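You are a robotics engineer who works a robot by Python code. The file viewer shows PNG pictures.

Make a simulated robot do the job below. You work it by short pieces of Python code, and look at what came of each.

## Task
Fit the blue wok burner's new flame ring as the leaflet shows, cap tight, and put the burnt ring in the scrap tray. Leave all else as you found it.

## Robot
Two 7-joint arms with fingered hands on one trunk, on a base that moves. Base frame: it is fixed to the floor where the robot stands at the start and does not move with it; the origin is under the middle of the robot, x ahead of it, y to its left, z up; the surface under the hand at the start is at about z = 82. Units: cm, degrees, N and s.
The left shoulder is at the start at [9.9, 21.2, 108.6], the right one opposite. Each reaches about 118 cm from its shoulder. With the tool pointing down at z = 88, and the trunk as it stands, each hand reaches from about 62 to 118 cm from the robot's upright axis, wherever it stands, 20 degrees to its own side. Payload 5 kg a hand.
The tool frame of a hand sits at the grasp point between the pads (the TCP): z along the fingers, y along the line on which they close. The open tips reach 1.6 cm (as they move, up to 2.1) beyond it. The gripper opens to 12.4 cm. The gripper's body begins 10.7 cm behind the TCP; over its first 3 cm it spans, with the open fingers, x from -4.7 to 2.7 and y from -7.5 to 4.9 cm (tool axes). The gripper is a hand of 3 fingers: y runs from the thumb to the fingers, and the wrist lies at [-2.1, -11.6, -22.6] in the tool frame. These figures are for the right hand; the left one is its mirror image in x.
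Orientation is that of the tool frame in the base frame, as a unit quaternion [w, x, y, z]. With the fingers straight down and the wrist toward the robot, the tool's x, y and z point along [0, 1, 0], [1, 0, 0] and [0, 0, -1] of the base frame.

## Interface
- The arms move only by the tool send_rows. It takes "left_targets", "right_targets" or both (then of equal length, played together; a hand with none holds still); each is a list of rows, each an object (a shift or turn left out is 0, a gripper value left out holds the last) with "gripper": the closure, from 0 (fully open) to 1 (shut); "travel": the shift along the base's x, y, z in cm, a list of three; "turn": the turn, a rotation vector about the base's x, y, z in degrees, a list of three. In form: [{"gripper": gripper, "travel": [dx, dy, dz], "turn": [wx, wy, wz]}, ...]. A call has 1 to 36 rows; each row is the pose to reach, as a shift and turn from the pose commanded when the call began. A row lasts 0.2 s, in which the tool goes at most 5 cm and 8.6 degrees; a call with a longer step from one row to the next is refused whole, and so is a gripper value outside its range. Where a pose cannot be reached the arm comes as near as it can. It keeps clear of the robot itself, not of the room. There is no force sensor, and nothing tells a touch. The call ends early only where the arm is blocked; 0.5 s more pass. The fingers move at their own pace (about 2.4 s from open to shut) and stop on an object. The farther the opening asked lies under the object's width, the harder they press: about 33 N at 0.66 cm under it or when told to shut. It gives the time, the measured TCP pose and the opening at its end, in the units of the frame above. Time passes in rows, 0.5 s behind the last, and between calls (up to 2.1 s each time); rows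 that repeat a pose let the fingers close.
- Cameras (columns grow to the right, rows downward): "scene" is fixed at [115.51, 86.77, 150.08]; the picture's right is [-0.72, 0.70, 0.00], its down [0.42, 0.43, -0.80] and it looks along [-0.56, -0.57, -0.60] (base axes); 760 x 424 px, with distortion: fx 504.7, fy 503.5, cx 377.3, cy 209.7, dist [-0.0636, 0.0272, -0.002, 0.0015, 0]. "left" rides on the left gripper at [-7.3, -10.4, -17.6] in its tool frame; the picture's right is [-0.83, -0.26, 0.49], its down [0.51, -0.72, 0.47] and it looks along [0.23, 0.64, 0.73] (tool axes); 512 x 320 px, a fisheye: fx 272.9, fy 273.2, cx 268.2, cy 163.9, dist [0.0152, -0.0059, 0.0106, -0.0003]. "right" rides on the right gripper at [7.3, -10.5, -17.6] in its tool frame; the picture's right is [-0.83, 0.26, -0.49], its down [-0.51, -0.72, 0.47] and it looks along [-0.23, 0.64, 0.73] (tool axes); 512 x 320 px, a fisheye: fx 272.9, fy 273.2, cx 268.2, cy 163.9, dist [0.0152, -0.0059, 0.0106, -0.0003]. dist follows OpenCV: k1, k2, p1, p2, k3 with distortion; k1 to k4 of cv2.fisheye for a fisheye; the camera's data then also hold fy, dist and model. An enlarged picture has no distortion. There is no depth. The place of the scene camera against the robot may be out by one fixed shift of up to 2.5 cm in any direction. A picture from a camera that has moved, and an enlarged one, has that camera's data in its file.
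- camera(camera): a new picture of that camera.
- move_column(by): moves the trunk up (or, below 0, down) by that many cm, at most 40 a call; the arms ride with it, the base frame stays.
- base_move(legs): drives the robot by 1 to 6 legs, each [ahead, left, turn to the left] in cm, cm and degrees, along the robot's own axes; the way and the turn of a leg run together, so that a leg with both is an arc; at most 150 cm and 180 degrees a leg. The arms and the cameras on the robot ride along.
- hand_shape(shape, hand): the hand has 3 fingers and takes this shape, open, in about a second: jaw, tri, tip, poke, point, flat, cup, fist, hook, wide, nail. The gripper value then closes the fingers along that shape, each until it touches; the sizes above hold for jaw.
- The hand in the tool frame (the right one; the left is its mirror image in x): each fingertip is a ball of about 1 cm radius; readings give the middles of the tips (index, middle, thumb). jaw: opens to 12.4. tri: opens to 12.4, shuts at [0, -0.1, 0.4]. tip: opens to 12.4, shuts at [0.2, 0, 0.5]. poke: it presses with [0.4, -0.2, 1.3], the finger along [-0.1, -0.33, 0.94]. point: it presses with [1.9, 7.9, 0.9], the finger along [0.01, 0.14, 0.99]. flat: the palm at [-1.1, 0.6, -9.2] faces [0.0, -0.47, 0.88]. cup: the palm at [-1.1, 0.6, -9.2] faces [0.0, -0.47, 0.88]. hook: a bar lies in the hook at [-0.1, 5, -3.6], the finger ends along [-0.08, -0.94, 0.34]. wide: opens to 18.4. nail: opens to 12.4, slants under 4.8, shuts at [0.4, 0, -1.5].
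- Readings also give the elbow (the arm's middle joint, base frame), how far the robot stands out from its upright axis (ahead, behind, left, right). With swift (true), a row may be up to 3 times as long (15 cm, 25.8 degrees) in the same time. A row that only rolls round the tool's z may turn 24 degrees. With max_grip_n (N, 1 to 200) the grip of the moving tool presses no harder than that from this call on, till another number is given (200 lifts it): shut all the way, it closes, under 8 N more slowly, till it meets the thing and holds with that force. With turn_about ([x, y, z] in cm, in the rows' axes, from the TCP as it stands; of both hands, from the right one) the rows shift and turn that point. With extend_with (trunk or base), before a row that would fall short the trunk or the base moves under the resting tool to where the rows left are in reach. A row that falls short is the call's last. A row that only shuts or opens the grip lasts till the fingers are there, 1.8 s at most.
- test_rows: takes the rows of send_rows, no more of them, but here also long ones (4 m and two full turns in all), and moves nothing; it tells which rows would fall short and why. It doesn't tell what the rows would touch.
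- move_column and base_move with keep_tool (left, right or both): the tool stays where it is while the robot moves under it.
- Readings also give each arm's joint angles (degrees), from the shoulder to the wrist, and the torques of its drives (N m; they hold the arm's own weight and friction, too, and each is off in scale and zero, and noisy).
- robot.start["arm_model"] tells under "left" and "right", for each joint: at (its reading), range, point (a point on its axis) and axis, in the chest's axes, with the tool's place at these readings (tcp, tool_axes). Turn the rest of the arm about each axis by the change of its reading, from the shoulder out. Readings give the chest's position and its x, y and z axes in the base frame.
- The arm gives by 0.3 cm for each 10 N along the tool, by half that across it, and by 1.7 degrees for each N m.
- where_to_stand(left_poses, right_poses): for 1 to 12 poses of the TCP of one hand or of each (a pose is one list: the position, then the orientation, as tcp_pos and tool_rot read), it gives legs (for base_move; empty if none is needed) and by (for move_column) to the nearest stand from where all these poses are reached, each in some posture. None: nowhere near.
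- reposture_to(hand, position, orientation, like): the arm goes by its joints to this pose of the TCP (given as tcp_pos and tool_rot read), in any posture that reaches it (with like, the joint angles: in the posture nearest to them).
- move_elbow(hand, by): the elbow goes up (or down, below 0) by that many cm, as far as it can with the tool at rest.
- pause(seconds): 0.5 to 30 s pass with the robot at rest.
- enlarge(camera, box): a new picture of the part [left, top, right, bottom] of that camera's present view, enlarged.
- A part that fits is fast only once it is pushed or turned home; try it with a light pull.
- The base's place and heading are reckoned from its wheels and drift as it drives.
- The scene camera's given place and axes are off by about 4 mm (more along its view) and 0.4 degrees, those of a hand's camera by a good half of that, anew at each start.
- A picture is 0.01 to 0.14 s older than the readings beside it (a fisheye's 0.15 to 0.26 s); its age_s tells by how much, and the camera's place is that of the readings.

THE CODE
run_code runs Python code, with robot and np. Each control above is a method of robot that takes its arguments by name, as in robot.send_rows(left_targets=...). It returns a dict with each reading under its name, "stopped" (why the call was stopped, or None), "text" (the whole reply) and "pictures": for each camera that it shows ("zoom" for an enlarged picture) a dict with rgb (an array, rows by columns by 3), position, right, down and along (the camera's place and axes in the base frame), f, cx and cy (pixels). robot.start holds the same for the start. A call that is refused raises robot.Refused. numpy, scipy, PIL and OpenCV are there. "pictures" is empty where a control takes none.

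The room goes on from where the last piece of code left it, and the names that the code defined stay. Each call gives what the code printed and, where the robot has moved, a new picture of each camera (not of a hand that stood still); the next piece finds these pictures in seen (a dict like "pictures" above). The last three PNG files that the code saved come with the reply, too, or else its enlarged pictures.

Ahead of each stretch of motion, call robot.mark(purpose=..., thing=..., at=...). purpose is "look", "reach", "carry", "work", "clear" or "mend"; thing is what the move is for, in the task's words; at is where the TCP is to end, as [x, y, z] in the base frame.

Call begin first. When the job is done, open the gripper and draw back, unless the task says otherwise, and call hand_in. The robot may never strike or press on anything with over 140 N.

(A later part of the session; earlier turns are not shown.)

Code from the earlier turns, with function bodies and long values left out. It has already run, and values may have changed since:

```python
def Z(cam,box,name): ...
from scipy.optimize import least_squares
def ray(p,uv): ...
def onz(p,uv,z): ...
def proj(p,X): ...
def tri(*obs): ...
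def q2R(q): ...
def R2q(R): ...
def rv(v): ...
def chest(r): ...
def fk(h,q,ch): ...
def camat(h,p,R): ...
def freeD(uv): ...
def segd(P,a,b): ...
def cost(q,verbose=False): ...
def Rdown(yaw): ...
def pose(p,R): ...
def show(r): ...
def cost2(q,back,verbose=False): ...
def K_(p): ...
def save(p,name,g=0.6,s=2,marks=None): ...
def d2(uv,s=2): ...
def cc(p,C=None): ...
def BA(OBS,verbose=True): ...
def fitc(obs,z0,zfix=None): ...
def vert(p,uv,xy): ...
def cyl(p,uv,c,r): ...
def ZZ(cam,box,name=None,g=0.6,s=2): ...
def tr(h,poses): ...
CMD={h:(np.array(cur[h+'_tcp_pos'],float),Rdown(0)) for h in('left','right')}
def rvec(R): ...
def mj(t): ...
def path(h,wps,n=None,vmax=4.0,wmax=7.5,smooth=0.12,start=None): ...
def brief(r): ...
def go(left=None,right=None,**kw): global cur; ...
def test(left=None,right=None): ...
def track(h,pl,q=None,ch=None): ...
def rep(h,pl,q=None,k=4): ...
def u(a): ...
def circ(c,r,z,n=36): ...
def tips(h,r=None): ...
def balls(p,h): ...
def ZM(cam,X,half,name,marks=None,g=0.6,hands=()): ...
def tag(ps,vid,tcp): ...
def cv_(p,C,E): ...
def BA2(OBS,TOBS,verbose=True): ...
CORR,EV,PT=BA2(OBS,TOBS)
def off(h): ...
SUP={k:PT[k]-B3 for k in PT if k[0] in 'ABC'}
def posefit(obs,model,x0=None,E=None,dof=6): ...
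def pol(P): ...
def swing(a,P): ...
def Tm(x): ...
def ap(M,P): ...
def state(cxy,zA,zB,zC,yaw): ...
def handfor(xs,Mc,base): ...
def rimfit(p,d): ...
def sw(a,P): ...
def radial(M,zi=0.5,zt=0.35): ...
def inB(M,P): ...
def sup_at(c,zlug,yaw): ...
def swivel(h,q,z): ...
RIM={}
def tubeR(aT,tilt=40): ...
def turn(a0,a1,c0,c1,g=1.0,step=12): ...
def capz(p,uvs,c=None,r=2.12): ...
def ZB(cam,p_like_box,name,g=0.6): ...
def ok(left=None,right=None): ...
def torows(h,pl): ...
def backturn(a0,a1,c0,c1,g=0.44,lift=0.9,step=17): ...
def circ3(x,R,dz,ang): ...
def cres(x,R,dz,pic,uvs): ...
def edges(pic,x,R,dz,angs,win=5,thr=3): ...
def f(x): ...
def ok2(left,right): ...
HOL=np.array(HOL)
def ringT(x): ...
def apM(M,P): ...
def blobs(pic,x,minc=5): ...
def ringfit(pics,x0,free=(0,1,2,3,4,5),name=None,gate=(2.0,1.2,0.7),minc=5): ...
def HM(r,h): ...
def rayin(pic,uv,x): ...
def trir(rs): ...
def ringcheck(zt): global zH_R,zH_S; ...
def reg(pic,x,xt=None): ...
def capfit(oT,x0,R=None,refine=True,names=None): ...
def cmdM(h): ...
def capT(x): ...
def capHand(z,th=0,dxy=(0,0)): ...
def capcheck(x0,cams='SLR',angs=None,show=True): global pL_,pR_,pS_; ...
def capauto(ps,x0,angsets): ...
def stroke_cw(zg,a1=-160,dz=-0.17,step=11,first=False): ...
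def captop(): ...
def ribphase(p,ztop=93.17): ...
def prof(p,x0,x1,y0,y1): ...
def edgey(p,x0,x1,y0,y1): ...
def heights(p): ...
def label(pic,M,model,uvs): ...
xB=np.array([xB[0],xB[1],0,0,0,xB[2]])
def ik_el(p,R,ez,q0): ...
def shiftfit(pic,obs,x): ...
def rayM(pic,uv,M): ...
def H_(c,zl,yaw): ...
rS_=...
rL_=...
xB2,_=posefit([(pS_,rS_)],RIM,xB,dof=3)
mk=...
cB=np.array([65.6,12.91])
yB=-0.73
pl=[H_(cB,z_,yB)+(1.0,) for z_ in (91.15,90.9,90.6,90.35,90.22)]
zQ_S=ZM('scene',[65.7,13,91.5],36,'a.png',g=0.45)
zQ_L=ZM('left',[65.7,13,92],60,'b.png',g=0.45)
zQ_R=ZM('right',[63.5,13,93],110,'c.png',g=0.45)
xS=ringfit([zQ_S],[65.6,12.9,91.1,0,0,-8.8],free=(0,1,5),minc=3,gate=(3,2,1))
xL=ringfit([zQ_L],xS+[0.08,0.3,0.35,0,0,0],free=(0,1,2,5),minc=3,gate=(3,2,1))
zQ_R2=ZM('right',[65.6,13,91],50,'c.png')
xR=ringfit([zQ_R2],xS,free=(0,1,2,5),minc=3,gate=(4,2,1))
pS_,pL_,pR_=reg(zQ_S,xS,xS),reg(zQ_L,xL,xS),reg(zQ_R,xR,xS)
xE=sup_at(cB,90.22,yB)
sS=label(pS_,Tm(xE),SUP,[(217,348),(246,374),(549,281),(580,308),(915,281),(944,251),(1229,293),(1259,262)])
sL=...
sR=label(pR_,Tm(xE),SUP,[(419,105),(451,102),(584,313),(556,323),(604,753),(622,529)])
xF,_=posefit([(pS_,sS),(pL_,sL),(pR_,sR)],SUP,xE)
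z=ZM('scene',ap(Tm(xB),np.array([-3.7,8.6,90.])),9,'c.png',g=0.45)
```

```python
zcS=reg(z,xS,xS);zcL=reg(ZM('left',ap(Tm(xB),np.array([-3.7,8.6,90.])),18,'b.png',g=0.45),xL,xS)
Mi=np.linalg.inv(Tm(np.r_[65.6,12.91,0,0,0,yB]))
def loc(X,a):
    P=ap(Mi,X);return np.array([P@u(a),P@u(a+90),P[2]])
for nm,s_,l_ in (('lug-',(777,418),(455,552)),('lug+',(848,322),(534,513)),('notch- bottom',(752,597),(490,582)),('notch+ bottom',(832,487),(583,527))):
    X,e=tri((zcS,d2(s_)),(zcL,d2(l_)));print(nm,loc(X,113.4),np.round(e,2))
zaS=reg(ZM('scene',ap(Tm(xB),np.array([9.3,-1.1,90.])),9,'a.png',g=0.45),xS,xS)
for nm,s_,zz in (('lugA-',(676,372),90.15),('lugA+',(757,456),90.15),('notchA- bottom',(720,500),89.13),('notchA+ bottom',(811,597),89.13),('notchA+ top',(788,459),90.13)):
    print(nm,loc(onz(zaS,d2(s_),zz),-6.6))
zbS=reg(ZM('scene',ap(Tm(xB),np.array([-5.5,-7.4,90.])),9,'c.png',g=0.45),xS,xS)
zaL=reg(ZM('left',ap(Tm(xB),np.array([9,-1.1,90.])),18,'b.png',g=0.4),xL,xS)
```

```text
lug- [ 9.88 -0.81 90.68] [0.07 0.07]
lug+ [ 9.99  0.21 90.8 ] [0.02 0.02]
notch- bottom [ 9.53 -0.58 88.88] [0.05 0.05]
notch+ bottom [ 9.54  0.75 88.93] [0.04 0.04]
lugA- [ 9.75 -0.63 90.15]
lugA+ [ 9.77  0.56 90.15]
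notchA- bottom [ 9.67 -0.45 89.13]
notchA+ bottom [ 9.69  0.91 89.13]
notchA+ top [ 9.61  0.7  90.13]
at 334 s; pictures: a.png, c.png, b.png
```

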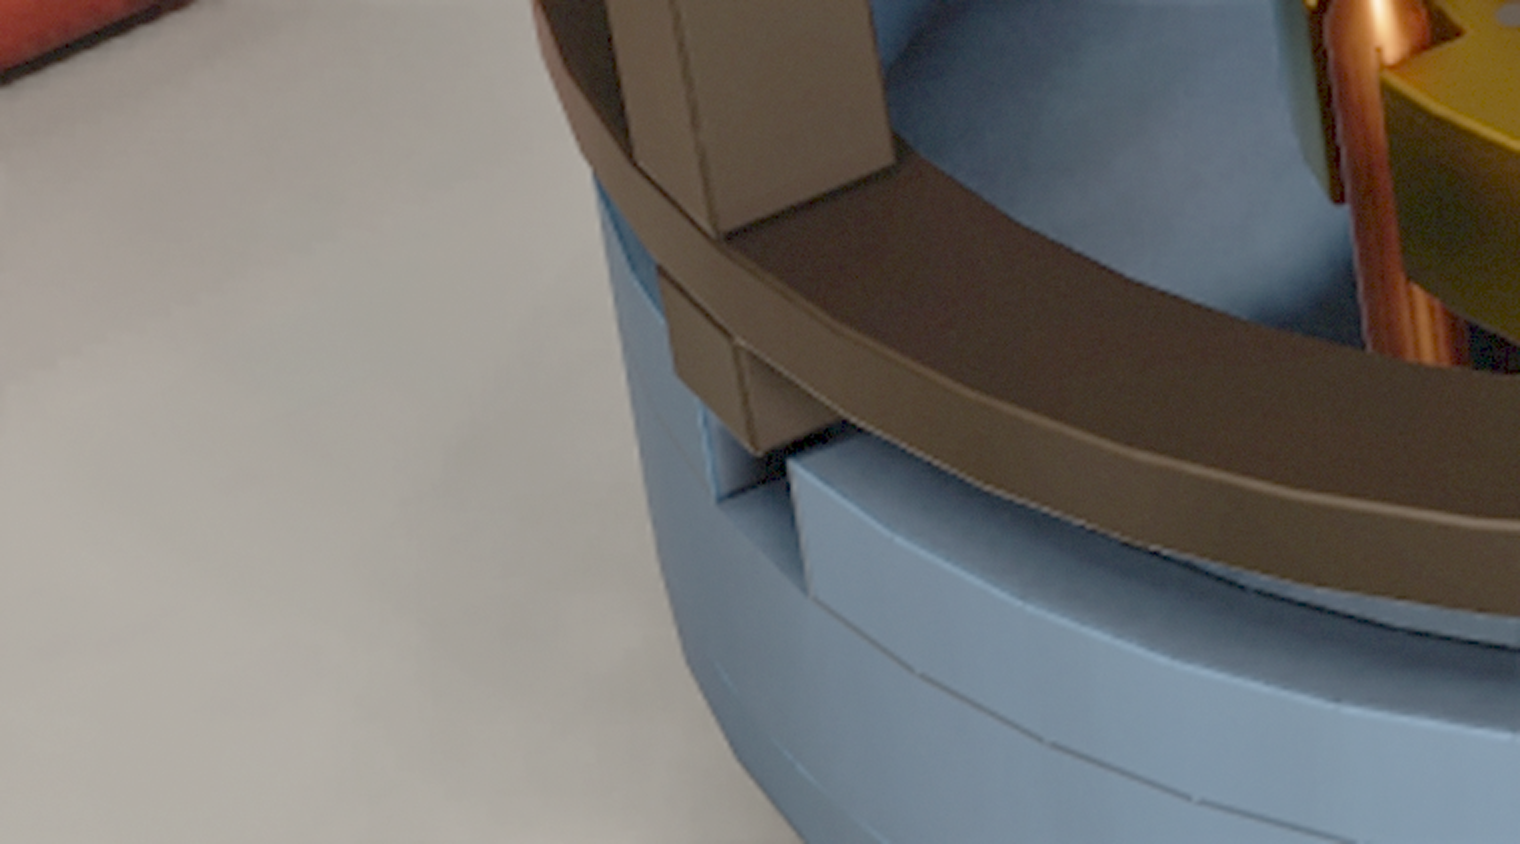

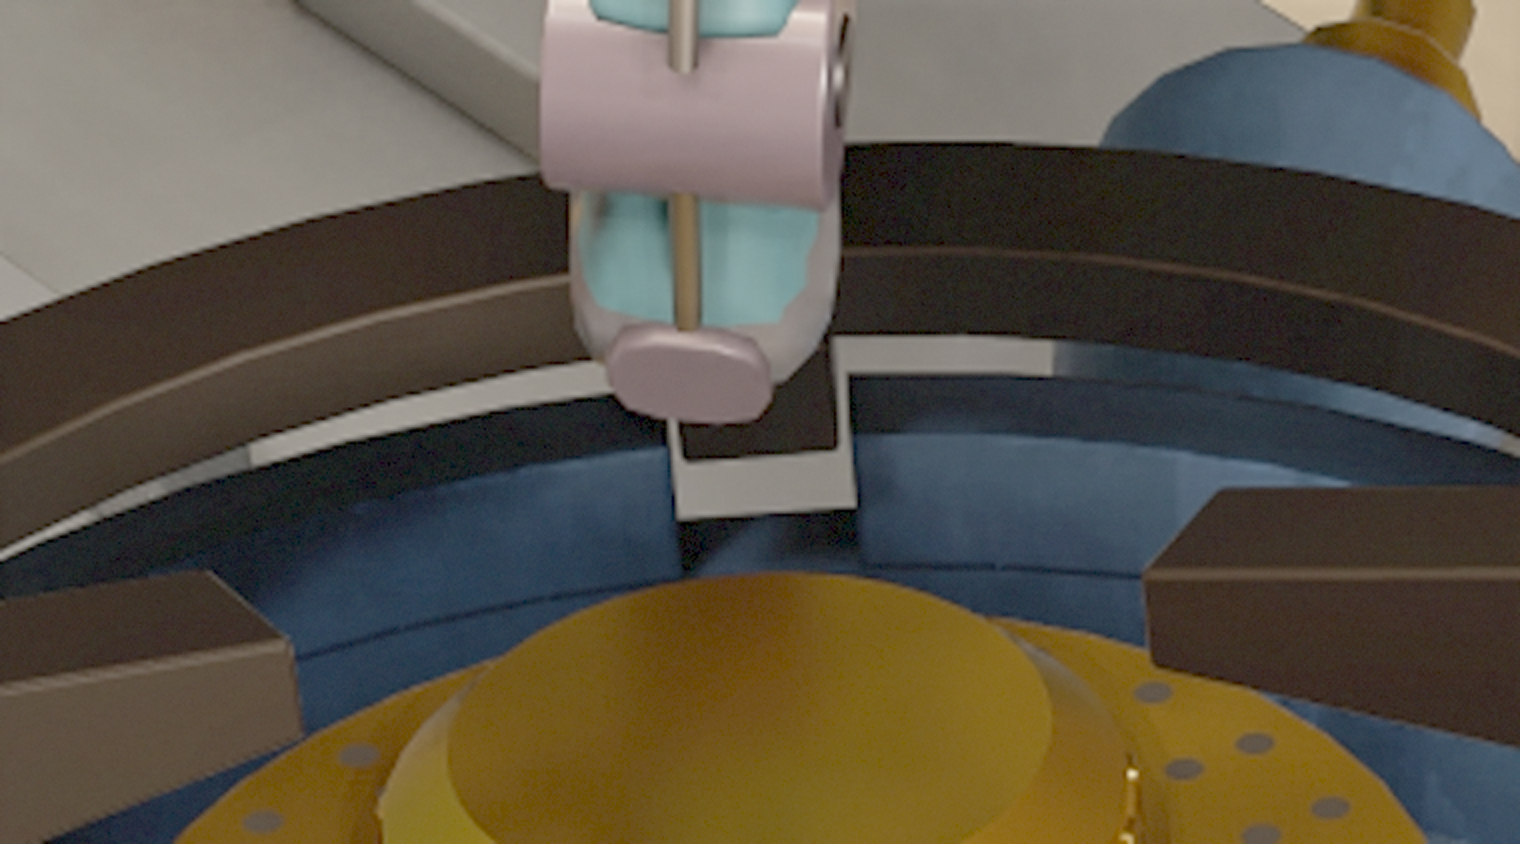

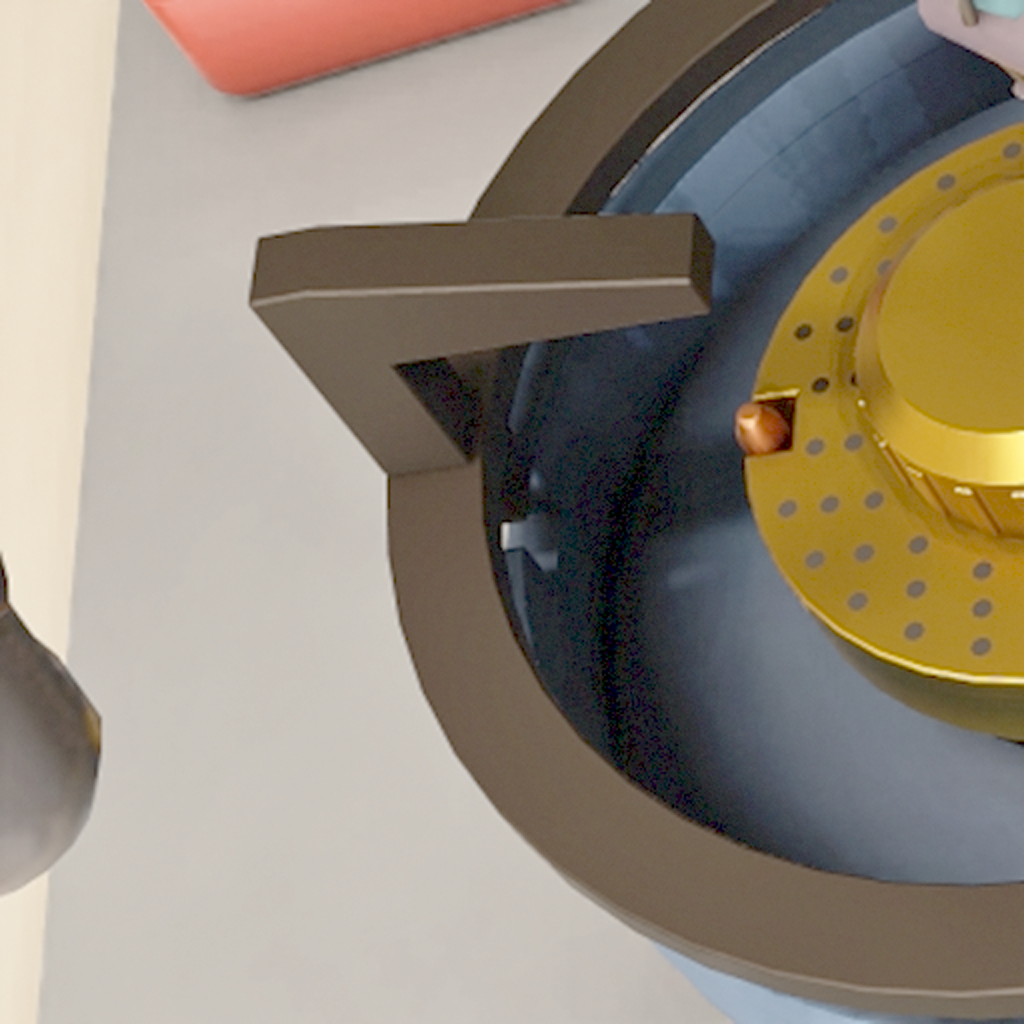

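```python
KA={'A':0,'C':120,'B':240}
def supP(g,n):
    k,kind,s=n[0],n[1:-1],(1 if n[-1]=='+' else -1)
    ro,ri,rp,w,wl,zt,zi,zh,zb=g[:9]
    r,z,ww={'top':(ro,zt,w),'tip':(ri,zi,w),'base':(ro,zh,w),'basei':(rp,zh,w),'lugt':(ro,zb,wl),'lug':(ro,0,wl),'lugi':(g[9],0,wl)}[kind]
    a=KA[k];return u(a)*r+u(a+90)*s*ww/2+[0,0,z]
def rimP(g,n):
    k,kind,s=n[0],n[1:-1],(1 if n[-1]=='+' else -1)
    Ro,Ri,wn,dp=g[:4]
    r,z={'to':(Ro,0),'ti':(Ri,0),'bo':(Ro,-dp),'bi':(Ri,-dp)}[kind];a=KA[k];return u(a)*r+u(a+90)*s*wn/2+[0,0,z]
OB=[('S',pS_,{'Atop-':(217,348),'Atop+':(246,374),'Ctop-':(1229,293),'Ctop+':(1259,262)},{},.03),
('S',zaS,{'Abase+':(719,236),'Abase-':(636,163),'Abasei+':(892,163),'Alugt+':(738,341),'Alug+':(757,456),'Alug-':(676,372)},{'Abo-':(720,500),'Abo+':(811,597),'Ato+':(788,459)},.02),
('S',zcS,{'Cbase-':(765,205),'Cbase+':(838,125),'Cbasei-':(585,165),'Clugt-':(770,312),'Clug-':(777,418),'Clug+':(848,322)},{'Cto-':(744,460),'Cbo-':(752,597),'Cbo+':(832,487),'Cti-':(632,433)},.02),
('S',zbS,{'Blugi+':(686,460),'Blugi-':(838,450),'Atip-':(209,571),'Atip+':(288,640),'Ctip-':(1145,572),'Ctip+':(1222,489)},{'Bto-':(848,374),'Bti-':(852,434),'Bti+':(668,447),'Bbo+':(678,520),'Bbo-':(857,508),'Bbi-':(861,566)},.02),
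('L',zcL,{'Ctop-':(335,315),'Ctop+':(422,262),'Cbase-':(420,495),'Cbase+':(507,442),'Clug-':(455,552),'Clug+':(534,513),'Ctip-':(107,12)},{'Cbo-':(490,582),'Cbo+':(583,527),'Cto+':(560,482)},.03),
('L',zaL,{'Atop-':(259,240),'Atop+':(251,303),'Atip-':(694,213),'Atip+':(690,279),'Abase+':(387,474),'Abasei+':(472,460)},{},.03),
('L',pL_,{'Btop+':(590,108),'Btop-':(636,107),'Ctip+':(511,536)},{},.06),
('R',pR_,{'Ctop+':(419,105),'Ctop-':(451,102),'Ctip-':(584,313),'Ctip+':(556,323),'Btop-':(604,753),'Btip-':(622,529)},{},.04)]
def bundle(OB,x0=None,verbose=True):
    C0=np.array([65.6,12.9,91.1])
    def unpack(x): return x[:6],x[6:12],x[12:22],x[22:26],{'S':np.zeros(6),'L':x[26:32],'R':x[32:38]}
    def f(x,det=False):
        xs,xr,g,h,E=unpack(x);Ms,Mr=ringT(xs),ringT(xr);r=[];D=[]
        for cam,p,so,ro,sg in OB:
            e=E[cam];Re=rv(e[3:]);o=C0+Re@(np.array(p['position'])-C0)+e[:3]
            for d,M,fn,gg in((so,Ms,supP,g),(ro,Mr,rimP,h)):
                for n,uv in d.items():
                    v=np.cross(Re@ray(p,d2(uv)),apM(M,fn(gg,n))-o);r+=list(v/sg);D.append((cam,n,round(float(np.linalg.norm(v)),2)))
        for c in 'LR': r+=list(E[c][:3]/.08)+list(E[c][3:]/.4)
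        r+=list((xr[:2]-[65.57,12.86])/.1)+list(xr[3:5]/.3)+[(g[9]-8.4)/.3,(g[3]-g[4])/.1]
        return D if det else np.array(r)
    x0=np.r_[65.65,12.9,90.2,0,0,-7.3, 65.6,12.9,90.13,0,0,-7.3, 9.75,3.63,8.5,1.1,1.1,6.6,5.4,1.6,.9,8.4, 9.65,8.8,1.4,1.0,np.zeros(12)] if x0 is None else x0
    s=least_squares(f,x0,loss='soft_l1',f_scale=2);xs,xr,g,h,E=unpack(s.x)
    print('sup',xs,'\nrim',xr,'\ng',g,h,'\nE',E['L'],E['R'],'\nworst',sorted(f(s.x,True),key=lambda t:-t[2])[:6])
    Mi=np.linalg.inv(ringT(xr))
    for k in 'ABC':
        P=apM(Mi,apM(ringT(xs),u(KA[k])*9.2));print(k,'radial %.2f tang %.2f z %.2f'%(P@u(KA[k])-9.2,P@u(KA[k]+90),P[2]))
    return s.x
XB=bundle(OB)
```

```text
sup [65.68 13.06 90.39  1.04  0.18 -7.32] 
rim [65.46 12.73 89.96  0.04 -0.12 -7.26] 
g [9.78 3.65 8.43 1.11 1.15 6.46 5.32 1.75 0.89 8.42] [9.62 8.77 1.37 1.18] 
E [-0.07  0.22  0.09  1.25  0.84  0.72] [-0.08  0.07  0.23  0.79 -0.22  0.08] 
worst [('L', 'Btop+', 0.15), ('L', 'Cto+', 0.09), ('L', 'Clug+', 0.08), ('L', 'Cbase-', 0.07), ('L', 'Cbase+', 0.07), ('L', 'Btop-', 0.07)]
A radial 0.18 tang 0.35 z 0.36
B radial -0.40 tang -0.04 z 0.33
C radial 0.22 tang -0.35 z 0.60
at 334 s; pictures: none, as the robot has not moved
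```

```python
MB=Tm(np.r_[65.6,12.91,0,0,0,yB])
zRb=ZM('right',ap(MB,np.array([-5.7,-7.2,90.])),24,'a.png',g=0.35)
zRc=ZM('right',ap(MB,np.array([-3.0,7.0,92.5])),36,'b.png',g=0.35)
zLb=ZM('left',ap(MB,np.array([-5.2,-7.0,93.])),18,'c.png',g=0.35)
```

```text
at 334 s; pictures: a.png, b.png, c.png
```

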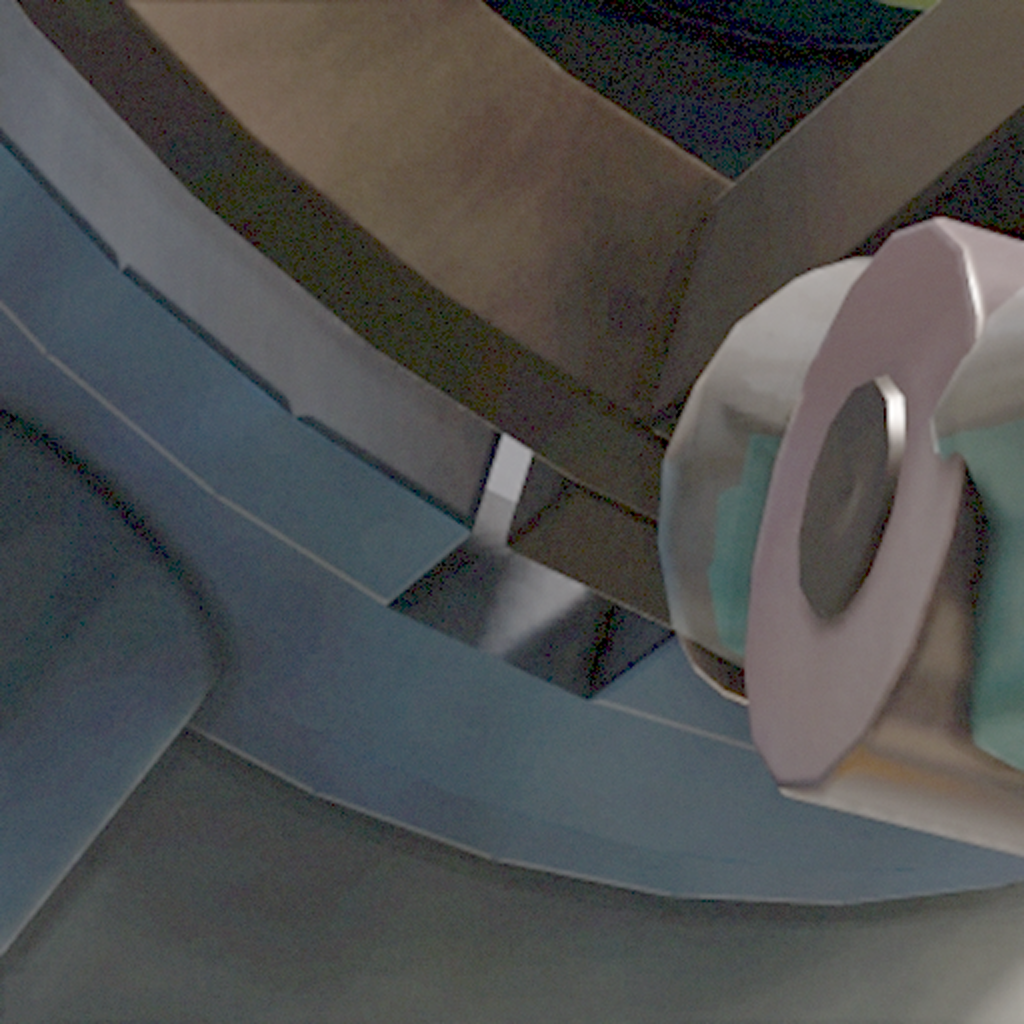

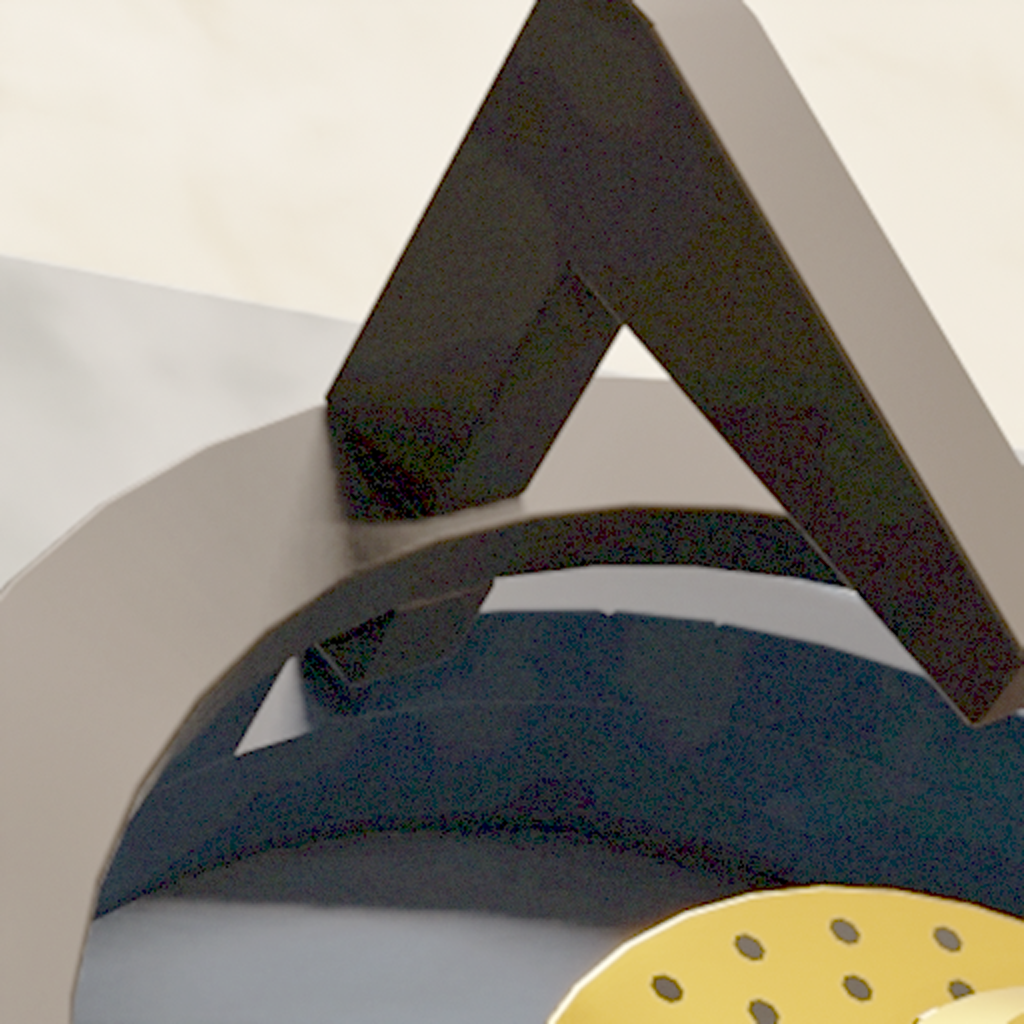

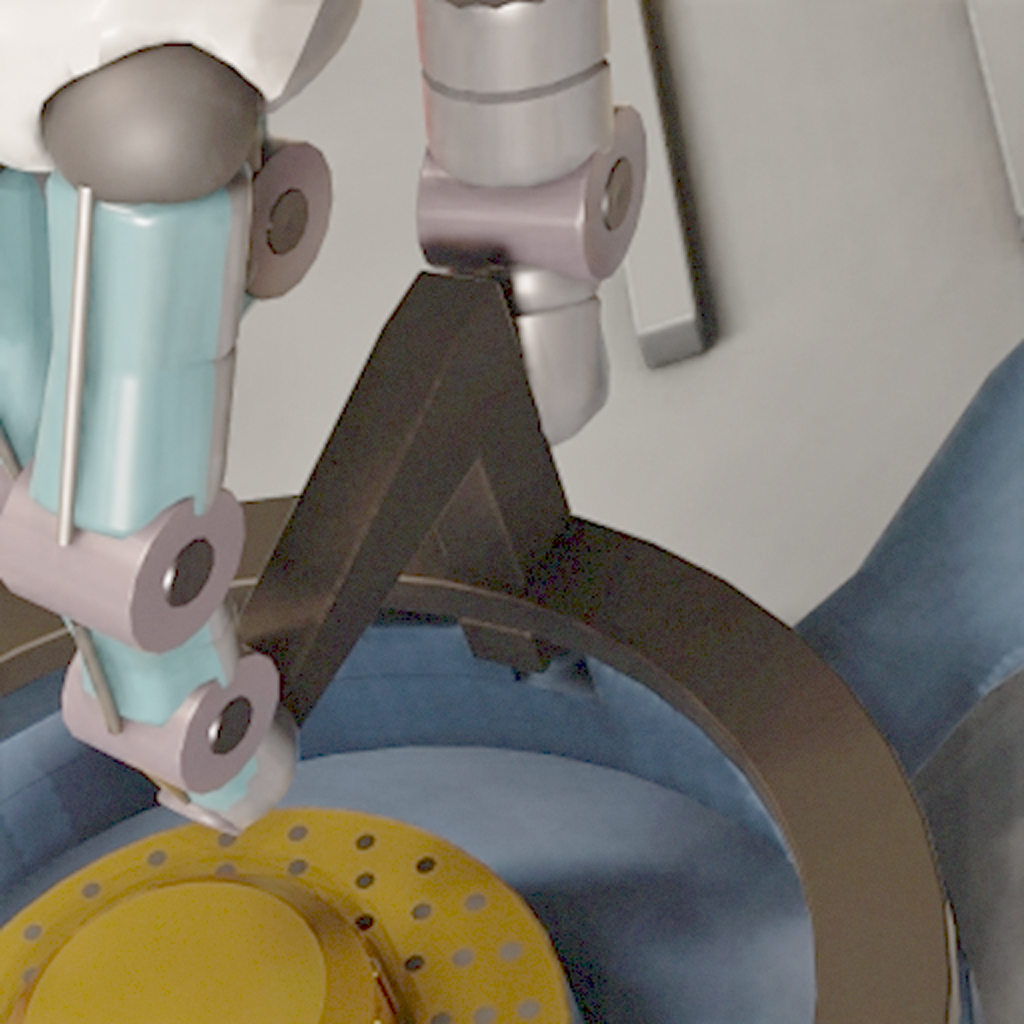

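```python
OB2=[o for o in OB if not(o[0]=='L' and o[1] is pL_)]+[
('R',reg(zRb,xR,xS),{'Blug-':(508,546),'Blugt-':(572,484),'Bbase-':(652,412),'Bbasei-':(715,205)},{'Bto-':(470,536),'Bbo-':(387,603),'Bbo+':(591,698)},.025),
('R',reg(zRc,xR,xS),{'Clugi+':(350,686),'Clugi-':(440,662),'Cbase+':(327,399),'Cbasei-':(521,494)},{'Cbo-':(308,733)},.04),
('L',reg(zLb,xL,xS),{'Btop+':(422,272),'Btop-':(497,277),'Bbase-':(571,515),'Blugi+':(473,657),'Blugi-':(543,674)},{'Bbi-':(598,697)},.04)]
def holeobs(p):
    b,rad=blobs(p,xS,3);U=proj(p,apM(ringT(xS),HOL));d=np.linalg.norm(b[:,None]-U[None],axis=2);j=d.argmin(1);k=d.min(1)<0.6*rad
    return np.atleast_2d(ray(p,b[k])),HOL[j[k]],np.array(p['position'])
HO={'S':holeobs(pS_),'L':holeobs(pL_),'R':holeobs(reg(zQ_R2,xR,xS))}
def bundle2(OB,HO,x0=None):
    C0=np.array([65.6,12.9,91.1])
    def unpack(x): return x[:6],x[6:12],x[12:22],x[22:26],{'S':np.zeros(6),'L':x[26:32],'R':x[32:38]},x[38:43]
    def f(x,det=False):
        xs,xr,g,h,E,k=unpack(x);Ms,Mr=ringT(xs),ringT(xr);r=[];D=[]
        for cam,p,so,ro,sg in OB:
            e=E[cam];Re=rv(e[3:]);o=C0+Re@(np.array(p['position'])-C0)+e[:3]
            for d,M,fn,gg in((so,Ms,supP,g),(ro,Mr,rimP,h)):
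                for n,uv in d.items():
                    v=np.cross(Re@ray(p,d2(uv)),apM(M,fn(gg,n))-o);r+=list(v/sg);D.append((cam,n,round(float(np.linalg.norm(v)),2)))
        Mh=Mr@ringT([k[0],k[1],k[2],0,0,k[3]])
        for cam,(d,H,o) in HO.items():
            e=E[cam];Re=rv(e[3:]);o=C0+Re@(o-C0)+e[:3]
            r+=list(np.cross(d@Re.T,apM(Mh,H*k[4])-o).ravel()/.04)
        for c in 'LR': r+=list(E[c][:3]/.4)+list(E[c][3:]/.6)
        r+=list(k[:2]/.05)+list(xr[3:5]/.3)+[(g[9]-8.4)/.3,(g[3]-g[4])/.1,(xr[2]+k[2]-91.1)/.05]
        return D if det else np.array(r)
    x0=np.r_[XB[:26],np.zeros(12),0,0,1.05,-1.5,1] if x0 is None else x0
    s=least_squares(f,x0,loss='soft_l1',f_scale=2);xs,xr,g,h,E,k=unpack(s.x)
    print('sup',xs,'\nrim',xr,'\ng',g,h,k,'\nE',E['L'],E['R'],'\nworst',sorted(f(s.x,True),key=lambda t:-t[2])[:8])
    Mi=np.linalg.inv(ringT(xr))
    for kk in 'ABC':
        P=apM(Mi,apM(ringT(xs),u(KA[kk])*9.2));print(kk,'radial %.2f tang %.2f z %.2f'%(P@u(KA[kk])-9.2,P@u(KA[kk]+90),P[2]))
    return s.x
XB2=bundle2(OB2,HO)
```

```text
sup [65.63 12.96 90.35  0.59  0.37 -7.28] 
rim [65.52 12.81 90.02  0.04  0.04 -7.24] 
g [9.8  3.66 8.46 1.1  1.13 6.52 5.34 1.76 0.89 8.22] [9.6  8.75 1.37 1.17] [ 0.02  0.08  1.1  -1.42  1.01] 
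E [-0.09  0.23  0.28  0.64  0.35  0.45] [-0.22 -0.11  0.26  0.37  0.28 -0.02] 
worst [('R', 'Cbo-', 0.6), ('L', 'Abase+', 0.19), ('L', 'Clug+', 0.18), ('R', 'Clugi-', 0.18), ('L', 'Cbase-', 0.17), ('L', 'Abasei+', 0.16), ('L', 'Clug-', 0.13), ('L', 'Atop-', 0.12)]
A radial 0.09 tang 0.16 z 0.26
B radial -0.19 tang -0.01 z 0.29
C radial 0.09 tang -0.17 z 0.43
at 334 s; pictures: none, as the robot has not moved
```

```python
print(CORR)
bL=robot.camera(camera='left')['pictures']['left']
raw={'zcL':ZM('left',ap(Tm(xB),np.array([-3.7,8.6,90.])),18,'b.png',g=0.45),'zaL':ZM('left',ap(Tm(xB),np.array([9,-1.1,90.])),18,'b.png',g=0.4),'zLb':zLb,'zQ_L':zQ_L}
print({k:(np.round(v,3) if k!='rgb' else v.shape) for k,v in bL.items() if k not in('model','dist')})
for n_,p in raw.items(): print(n_,{k:(np.round(v,3).tolist() if k not in('rgb','cam','model') else '') for k,v in p.items()})
```

```text
{'scene': array([-2.04, -0.33, -0.72, -0.43,  0.09,  0.23]), 'left': array([-0.01,  0.  ,  0.1 ,  0.15, -0.01, -0.08]), 'right': array([-0.03, -0.05,  0.19,  0.15, -0.08, -0.05]), 'id': array([0., 0., 0., 0., 0., 0.])}
{'position': array([ 55.77,  45.39, 135.49]), 'right': array([-0.87, -0.04, -0.49]), 'down': array([ 0.23,  0.85, -0.47]), 'along': array([ 0.44, -0.53, -0.73]), 'f': np.float64(272.9), 'cx': np.float64(268.2), 'cy': np.float64(163.9), 'fy': np.float64(273.2), 'age_s': np.float64(0.247), 'rgb': (320, 512, 3)}
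zcL {'position': [55.77, 45.39, 135.49], 'right': [-0.868, -0.036, -0.494], 'down': [0.233, 0.851, -0.471], 'along': [0.437, -0.525, -0.73], 'f': 1910.0, 'cx': -455.6, 'cy': 143.1, 'age_s': 0.247, 'rgb': '', 'cam': ''}
zaL {'position': [55.77, 45.39, 135.49], 'right': [-0.868, -0.036, -0.494], 'down': [0.233, 0.851, -0.471], 'along': [0.437, -0.525, -0.73], 'f': 1910.0, 'cx': 16.4, 'cy': 340.2, 'age_s': 0.247, 'rgb': '', 'cam': ''}
zLb {'position': [55.77, 45.39, 135.49], 'right': [-0.868, -0.036, -0.494], 'down': [0.233, 0.851, -0.471], 'along': [0.437, -0.525, -0.73], 'f': 1910.0, 'cx': -411.2, 'cy': 694.1, 'age_s': 0.247, 'rgb': '', 'cam': ''}
zQ_L {'position': [55.77, 45.39, 135.49], 'right': [-0.868, -0.036, -0.494], 'down': [0.233, 0.851, -0.471], 'along': [0.437, -0.525, -0.73], 'f': 1032.9, 'cx': -41.0, 'cy': 354.4, 'age_s': 0.247, 'rgb': '', 'cam': ''}
at 334 s; pictures: b.png
```

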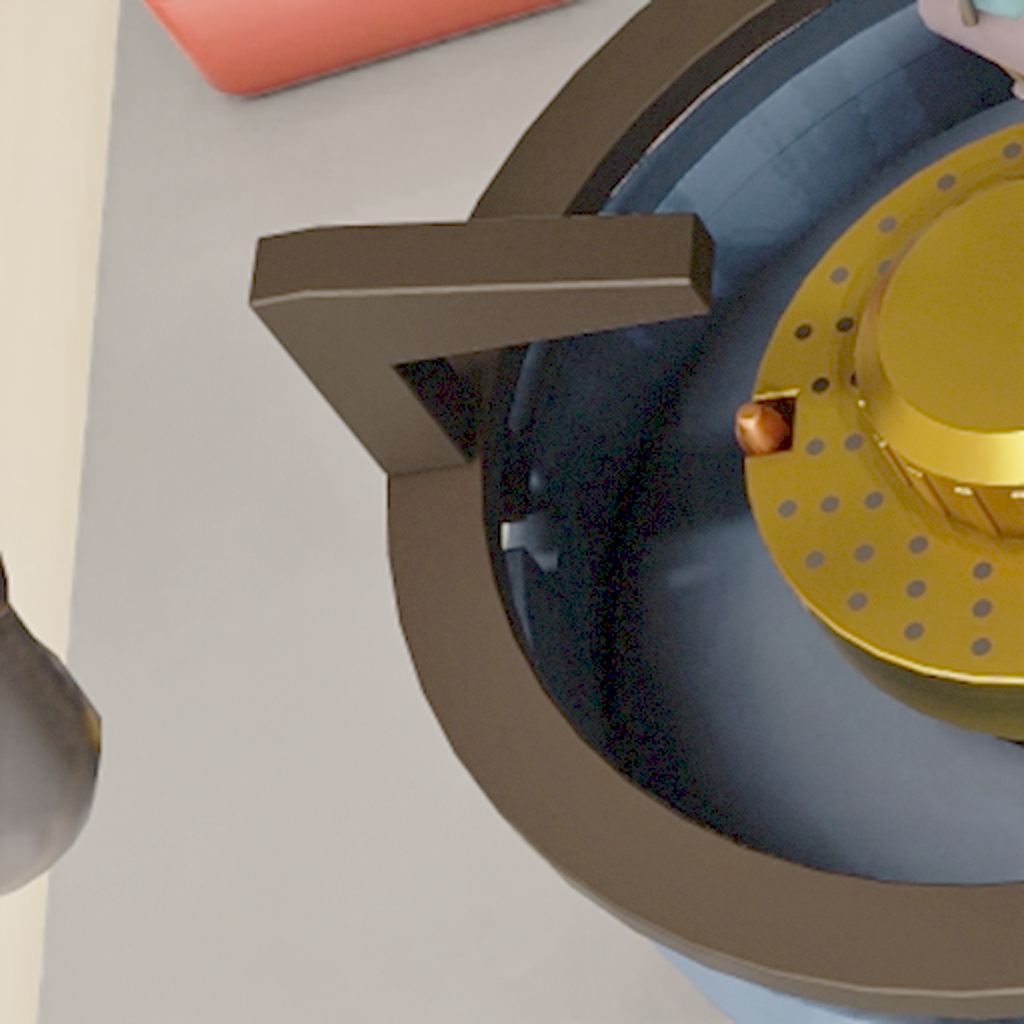

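```python
def overlay(x,cam,p,name,g=0.4):
    C0=np.array([65.6,12.9,91.1]);e={'S':np.zeros(6),'L':x[26:32],'R':x[32:38]}[cam];Re=rv(e[3:]);q=dict(p)
    q['position']=C0+Re@(np.array(p['position'])-C0)+e[:3]
    for k in('right','down','along'): q[k]=Re@p[k]
    S=np.array([supP(x[12:22],k+n+s) for k in 'ABC' for n in('top','tip','base','basei','lugt','lug','lugi') for s in '+-'])
    Rr=np.array([rimP(x[22:26],k+n+s) for k in 'ABC' for n in('to','ti','bo','bi') for s in '+-'])
    save(q,name,g,2,[(apM(ringT(x[:6]),S),(0,255,0)),(apM(ringT(x[6:12]),Rr),(255,0,0))])
overlay(XB2,'L',zcL,'a.png');overlay(XB2,'L',zaL,'b.png');overlay(XB2,'R',reg(zRc,xR,xS),'c.png',0.35)
```

```text
at 334 s; pictures: a.png, b.png, c.png
```

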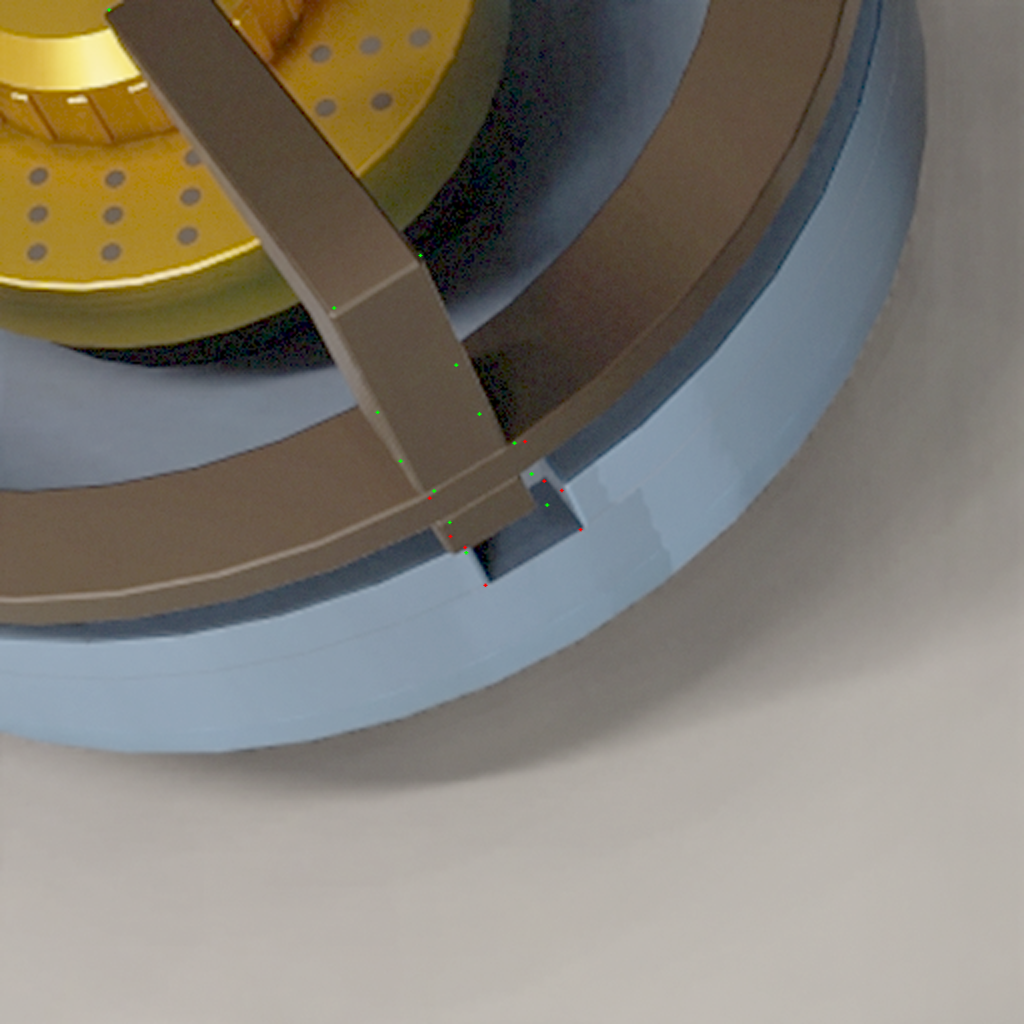

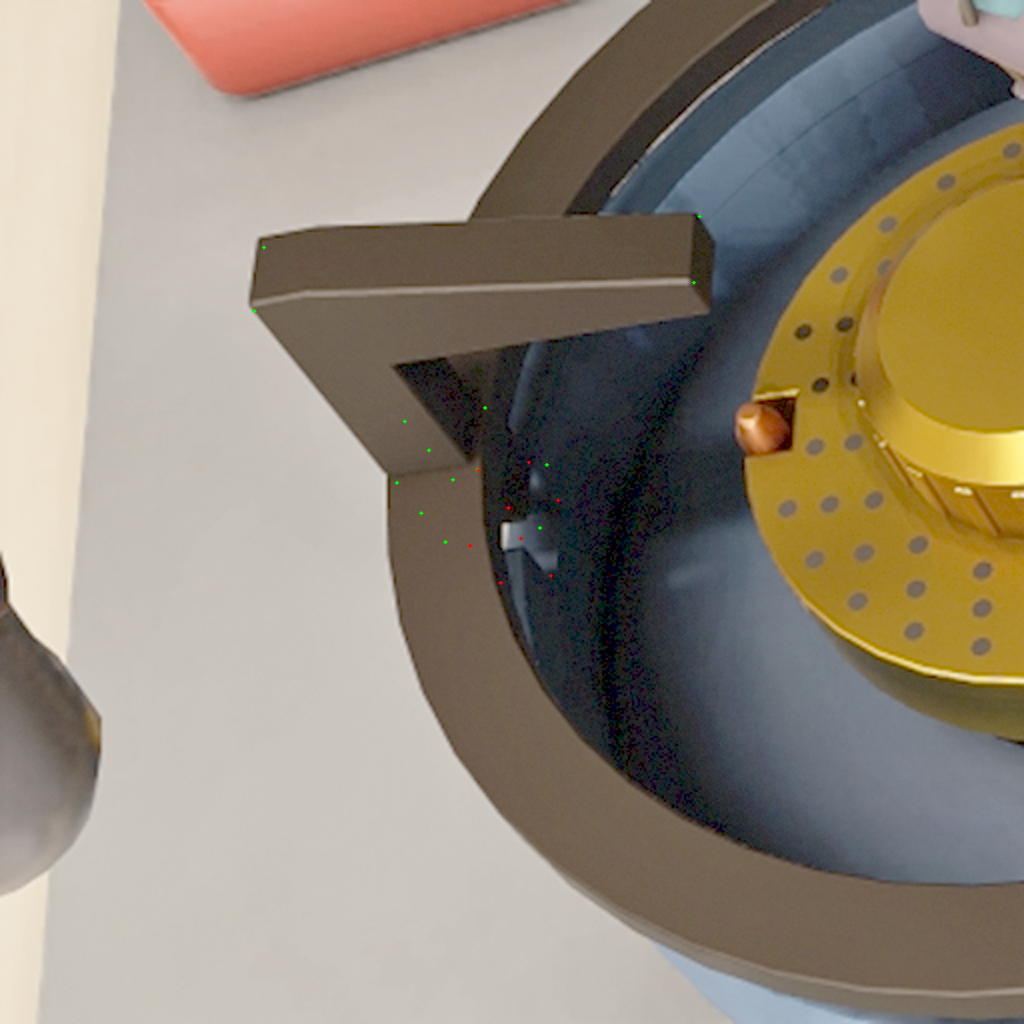

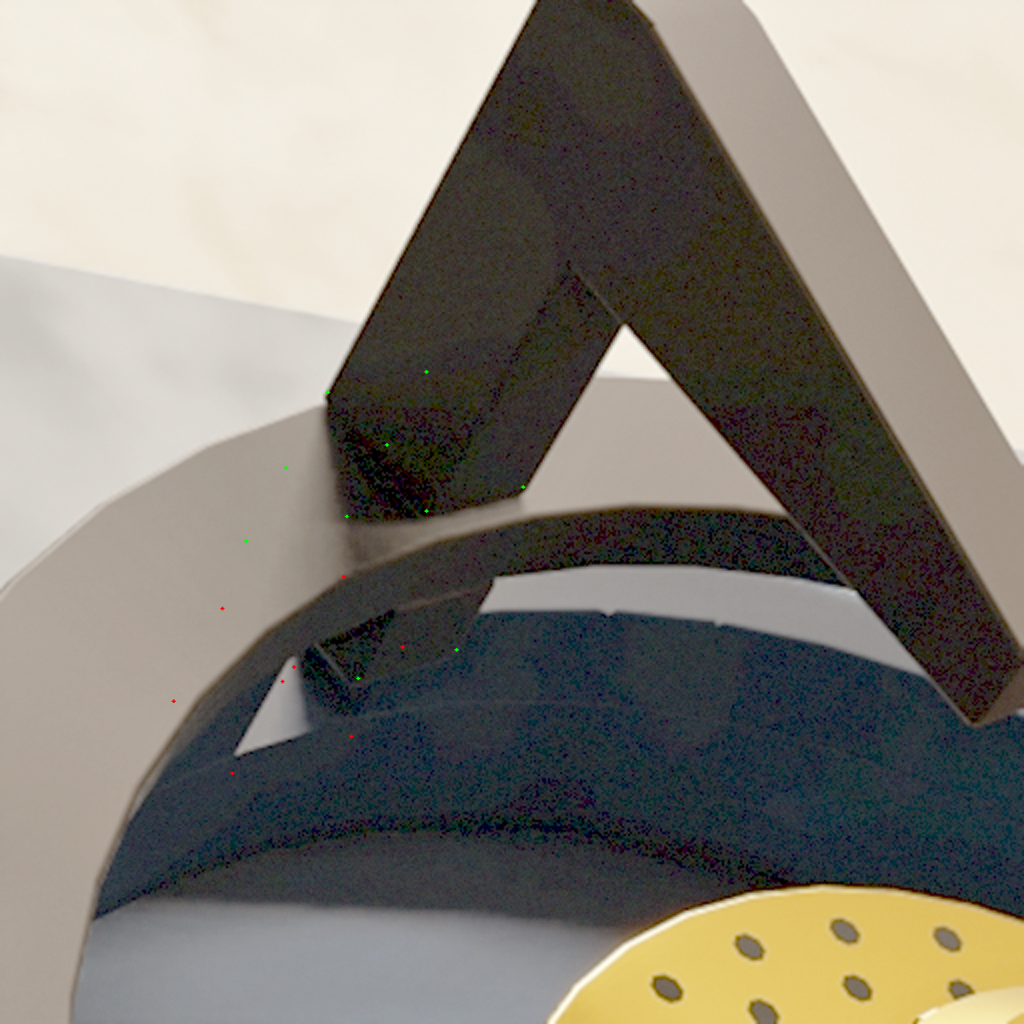

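```python
for nm,p in (('zcL',zcL),('zaL',zaL),('zLb',reg(zLb,xL,xS)),('pL',pL_),('zRc',reg(zRc,xR,xS)),('zaS',zaS),('zbS',zbS)):
    try:
        b,rad=blobs(p,xS,3);U=proj(p,apM(ringT(xS),HOL));d=np.linalg.norm(b[:,None]-U[None],axis=2);j=d.argmin(1);k=d.min(1)<2*rad
        print(nm,k.sum(),'mean offset cm',((b[k]-U[j[k]]).mean(0)*0.13/rad))
    except Exception as e: print(nm,e)
OB3=[]
for o in OB2:
    if 'Cbo-' in o[3] and o[0]=='R': o=(o[0],o[1],o[2],{'Cbi+':(234,755)},o[4])
    OB3.append(o)
XB3=bundle2(OB3,HO)
overlay(XB3,'L',zcL,'a.png');overlay(XB3,'S',zcS,'b.png');overlay(XB3,'R',reg(zRb,xR,xS),'c.png',0.35)
```

```text
zcL 13 mean offset cm [-0.01 -0.  ]
zaL 20 mean offset cm [0. 0.]
zLb 14 mean offset cm [-0. -0.]
pL 48 mean offset cm [ 0. -0.]
zRc 6 mean offset cm [-0.01 -0.01]
code141:4: RuntimeWarning: Mean of empty slice.
  print(nm,k.sum(),'mean offset cm',((b[k]-U[j[k]]).mean(0)*0.13/rad))
numpy/_core/_methods.py:136: RuntimeWarning: invalid value encountered in divide
  ret = um.true_divide(
zaS 0 mean offset cm [nan nan]
zbS 5 mean offset cm [0.02 0.  ]
sup [65.63 12.96 90.35  0.54  0.4  -7.28] 
rim [65.54 12.83 90.04  0.1   0.02 -7.25] 
g [9.8  3.65 8.46 1.1  1.13 6.52 5.34 1.76 0.89 8.2 ] [9.6  8.76 1.37 1.17] [ 0.01  0.05  1.08 -1.41  1.01] 
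E [-0.08  0.22  0.26  0.63  0.34  0.43] [-0.2  -0.1   0.25  0.18  0.22 -0.08] 
worst [('L', 'Clug+', 0.19), ('L', 'Abase+', 0.19), ('R', 'Clugi-', 0.19), ('L', 'Cbase-', 0.17), ('L', 'Abasei+', 0.16), ('L', 'Clug-', 0.13), ('L', 'Bbase-', 0.13), ('L', 'Atop-', 0.12)]
A radial 0.08 tang 0.13 z 0.24
B radial -0.16 tang -0.01 z 0.29
C radial 0.08 tang -0.14 z 0.40
at 334 s; pictures: a.png, b.png, c.png
```

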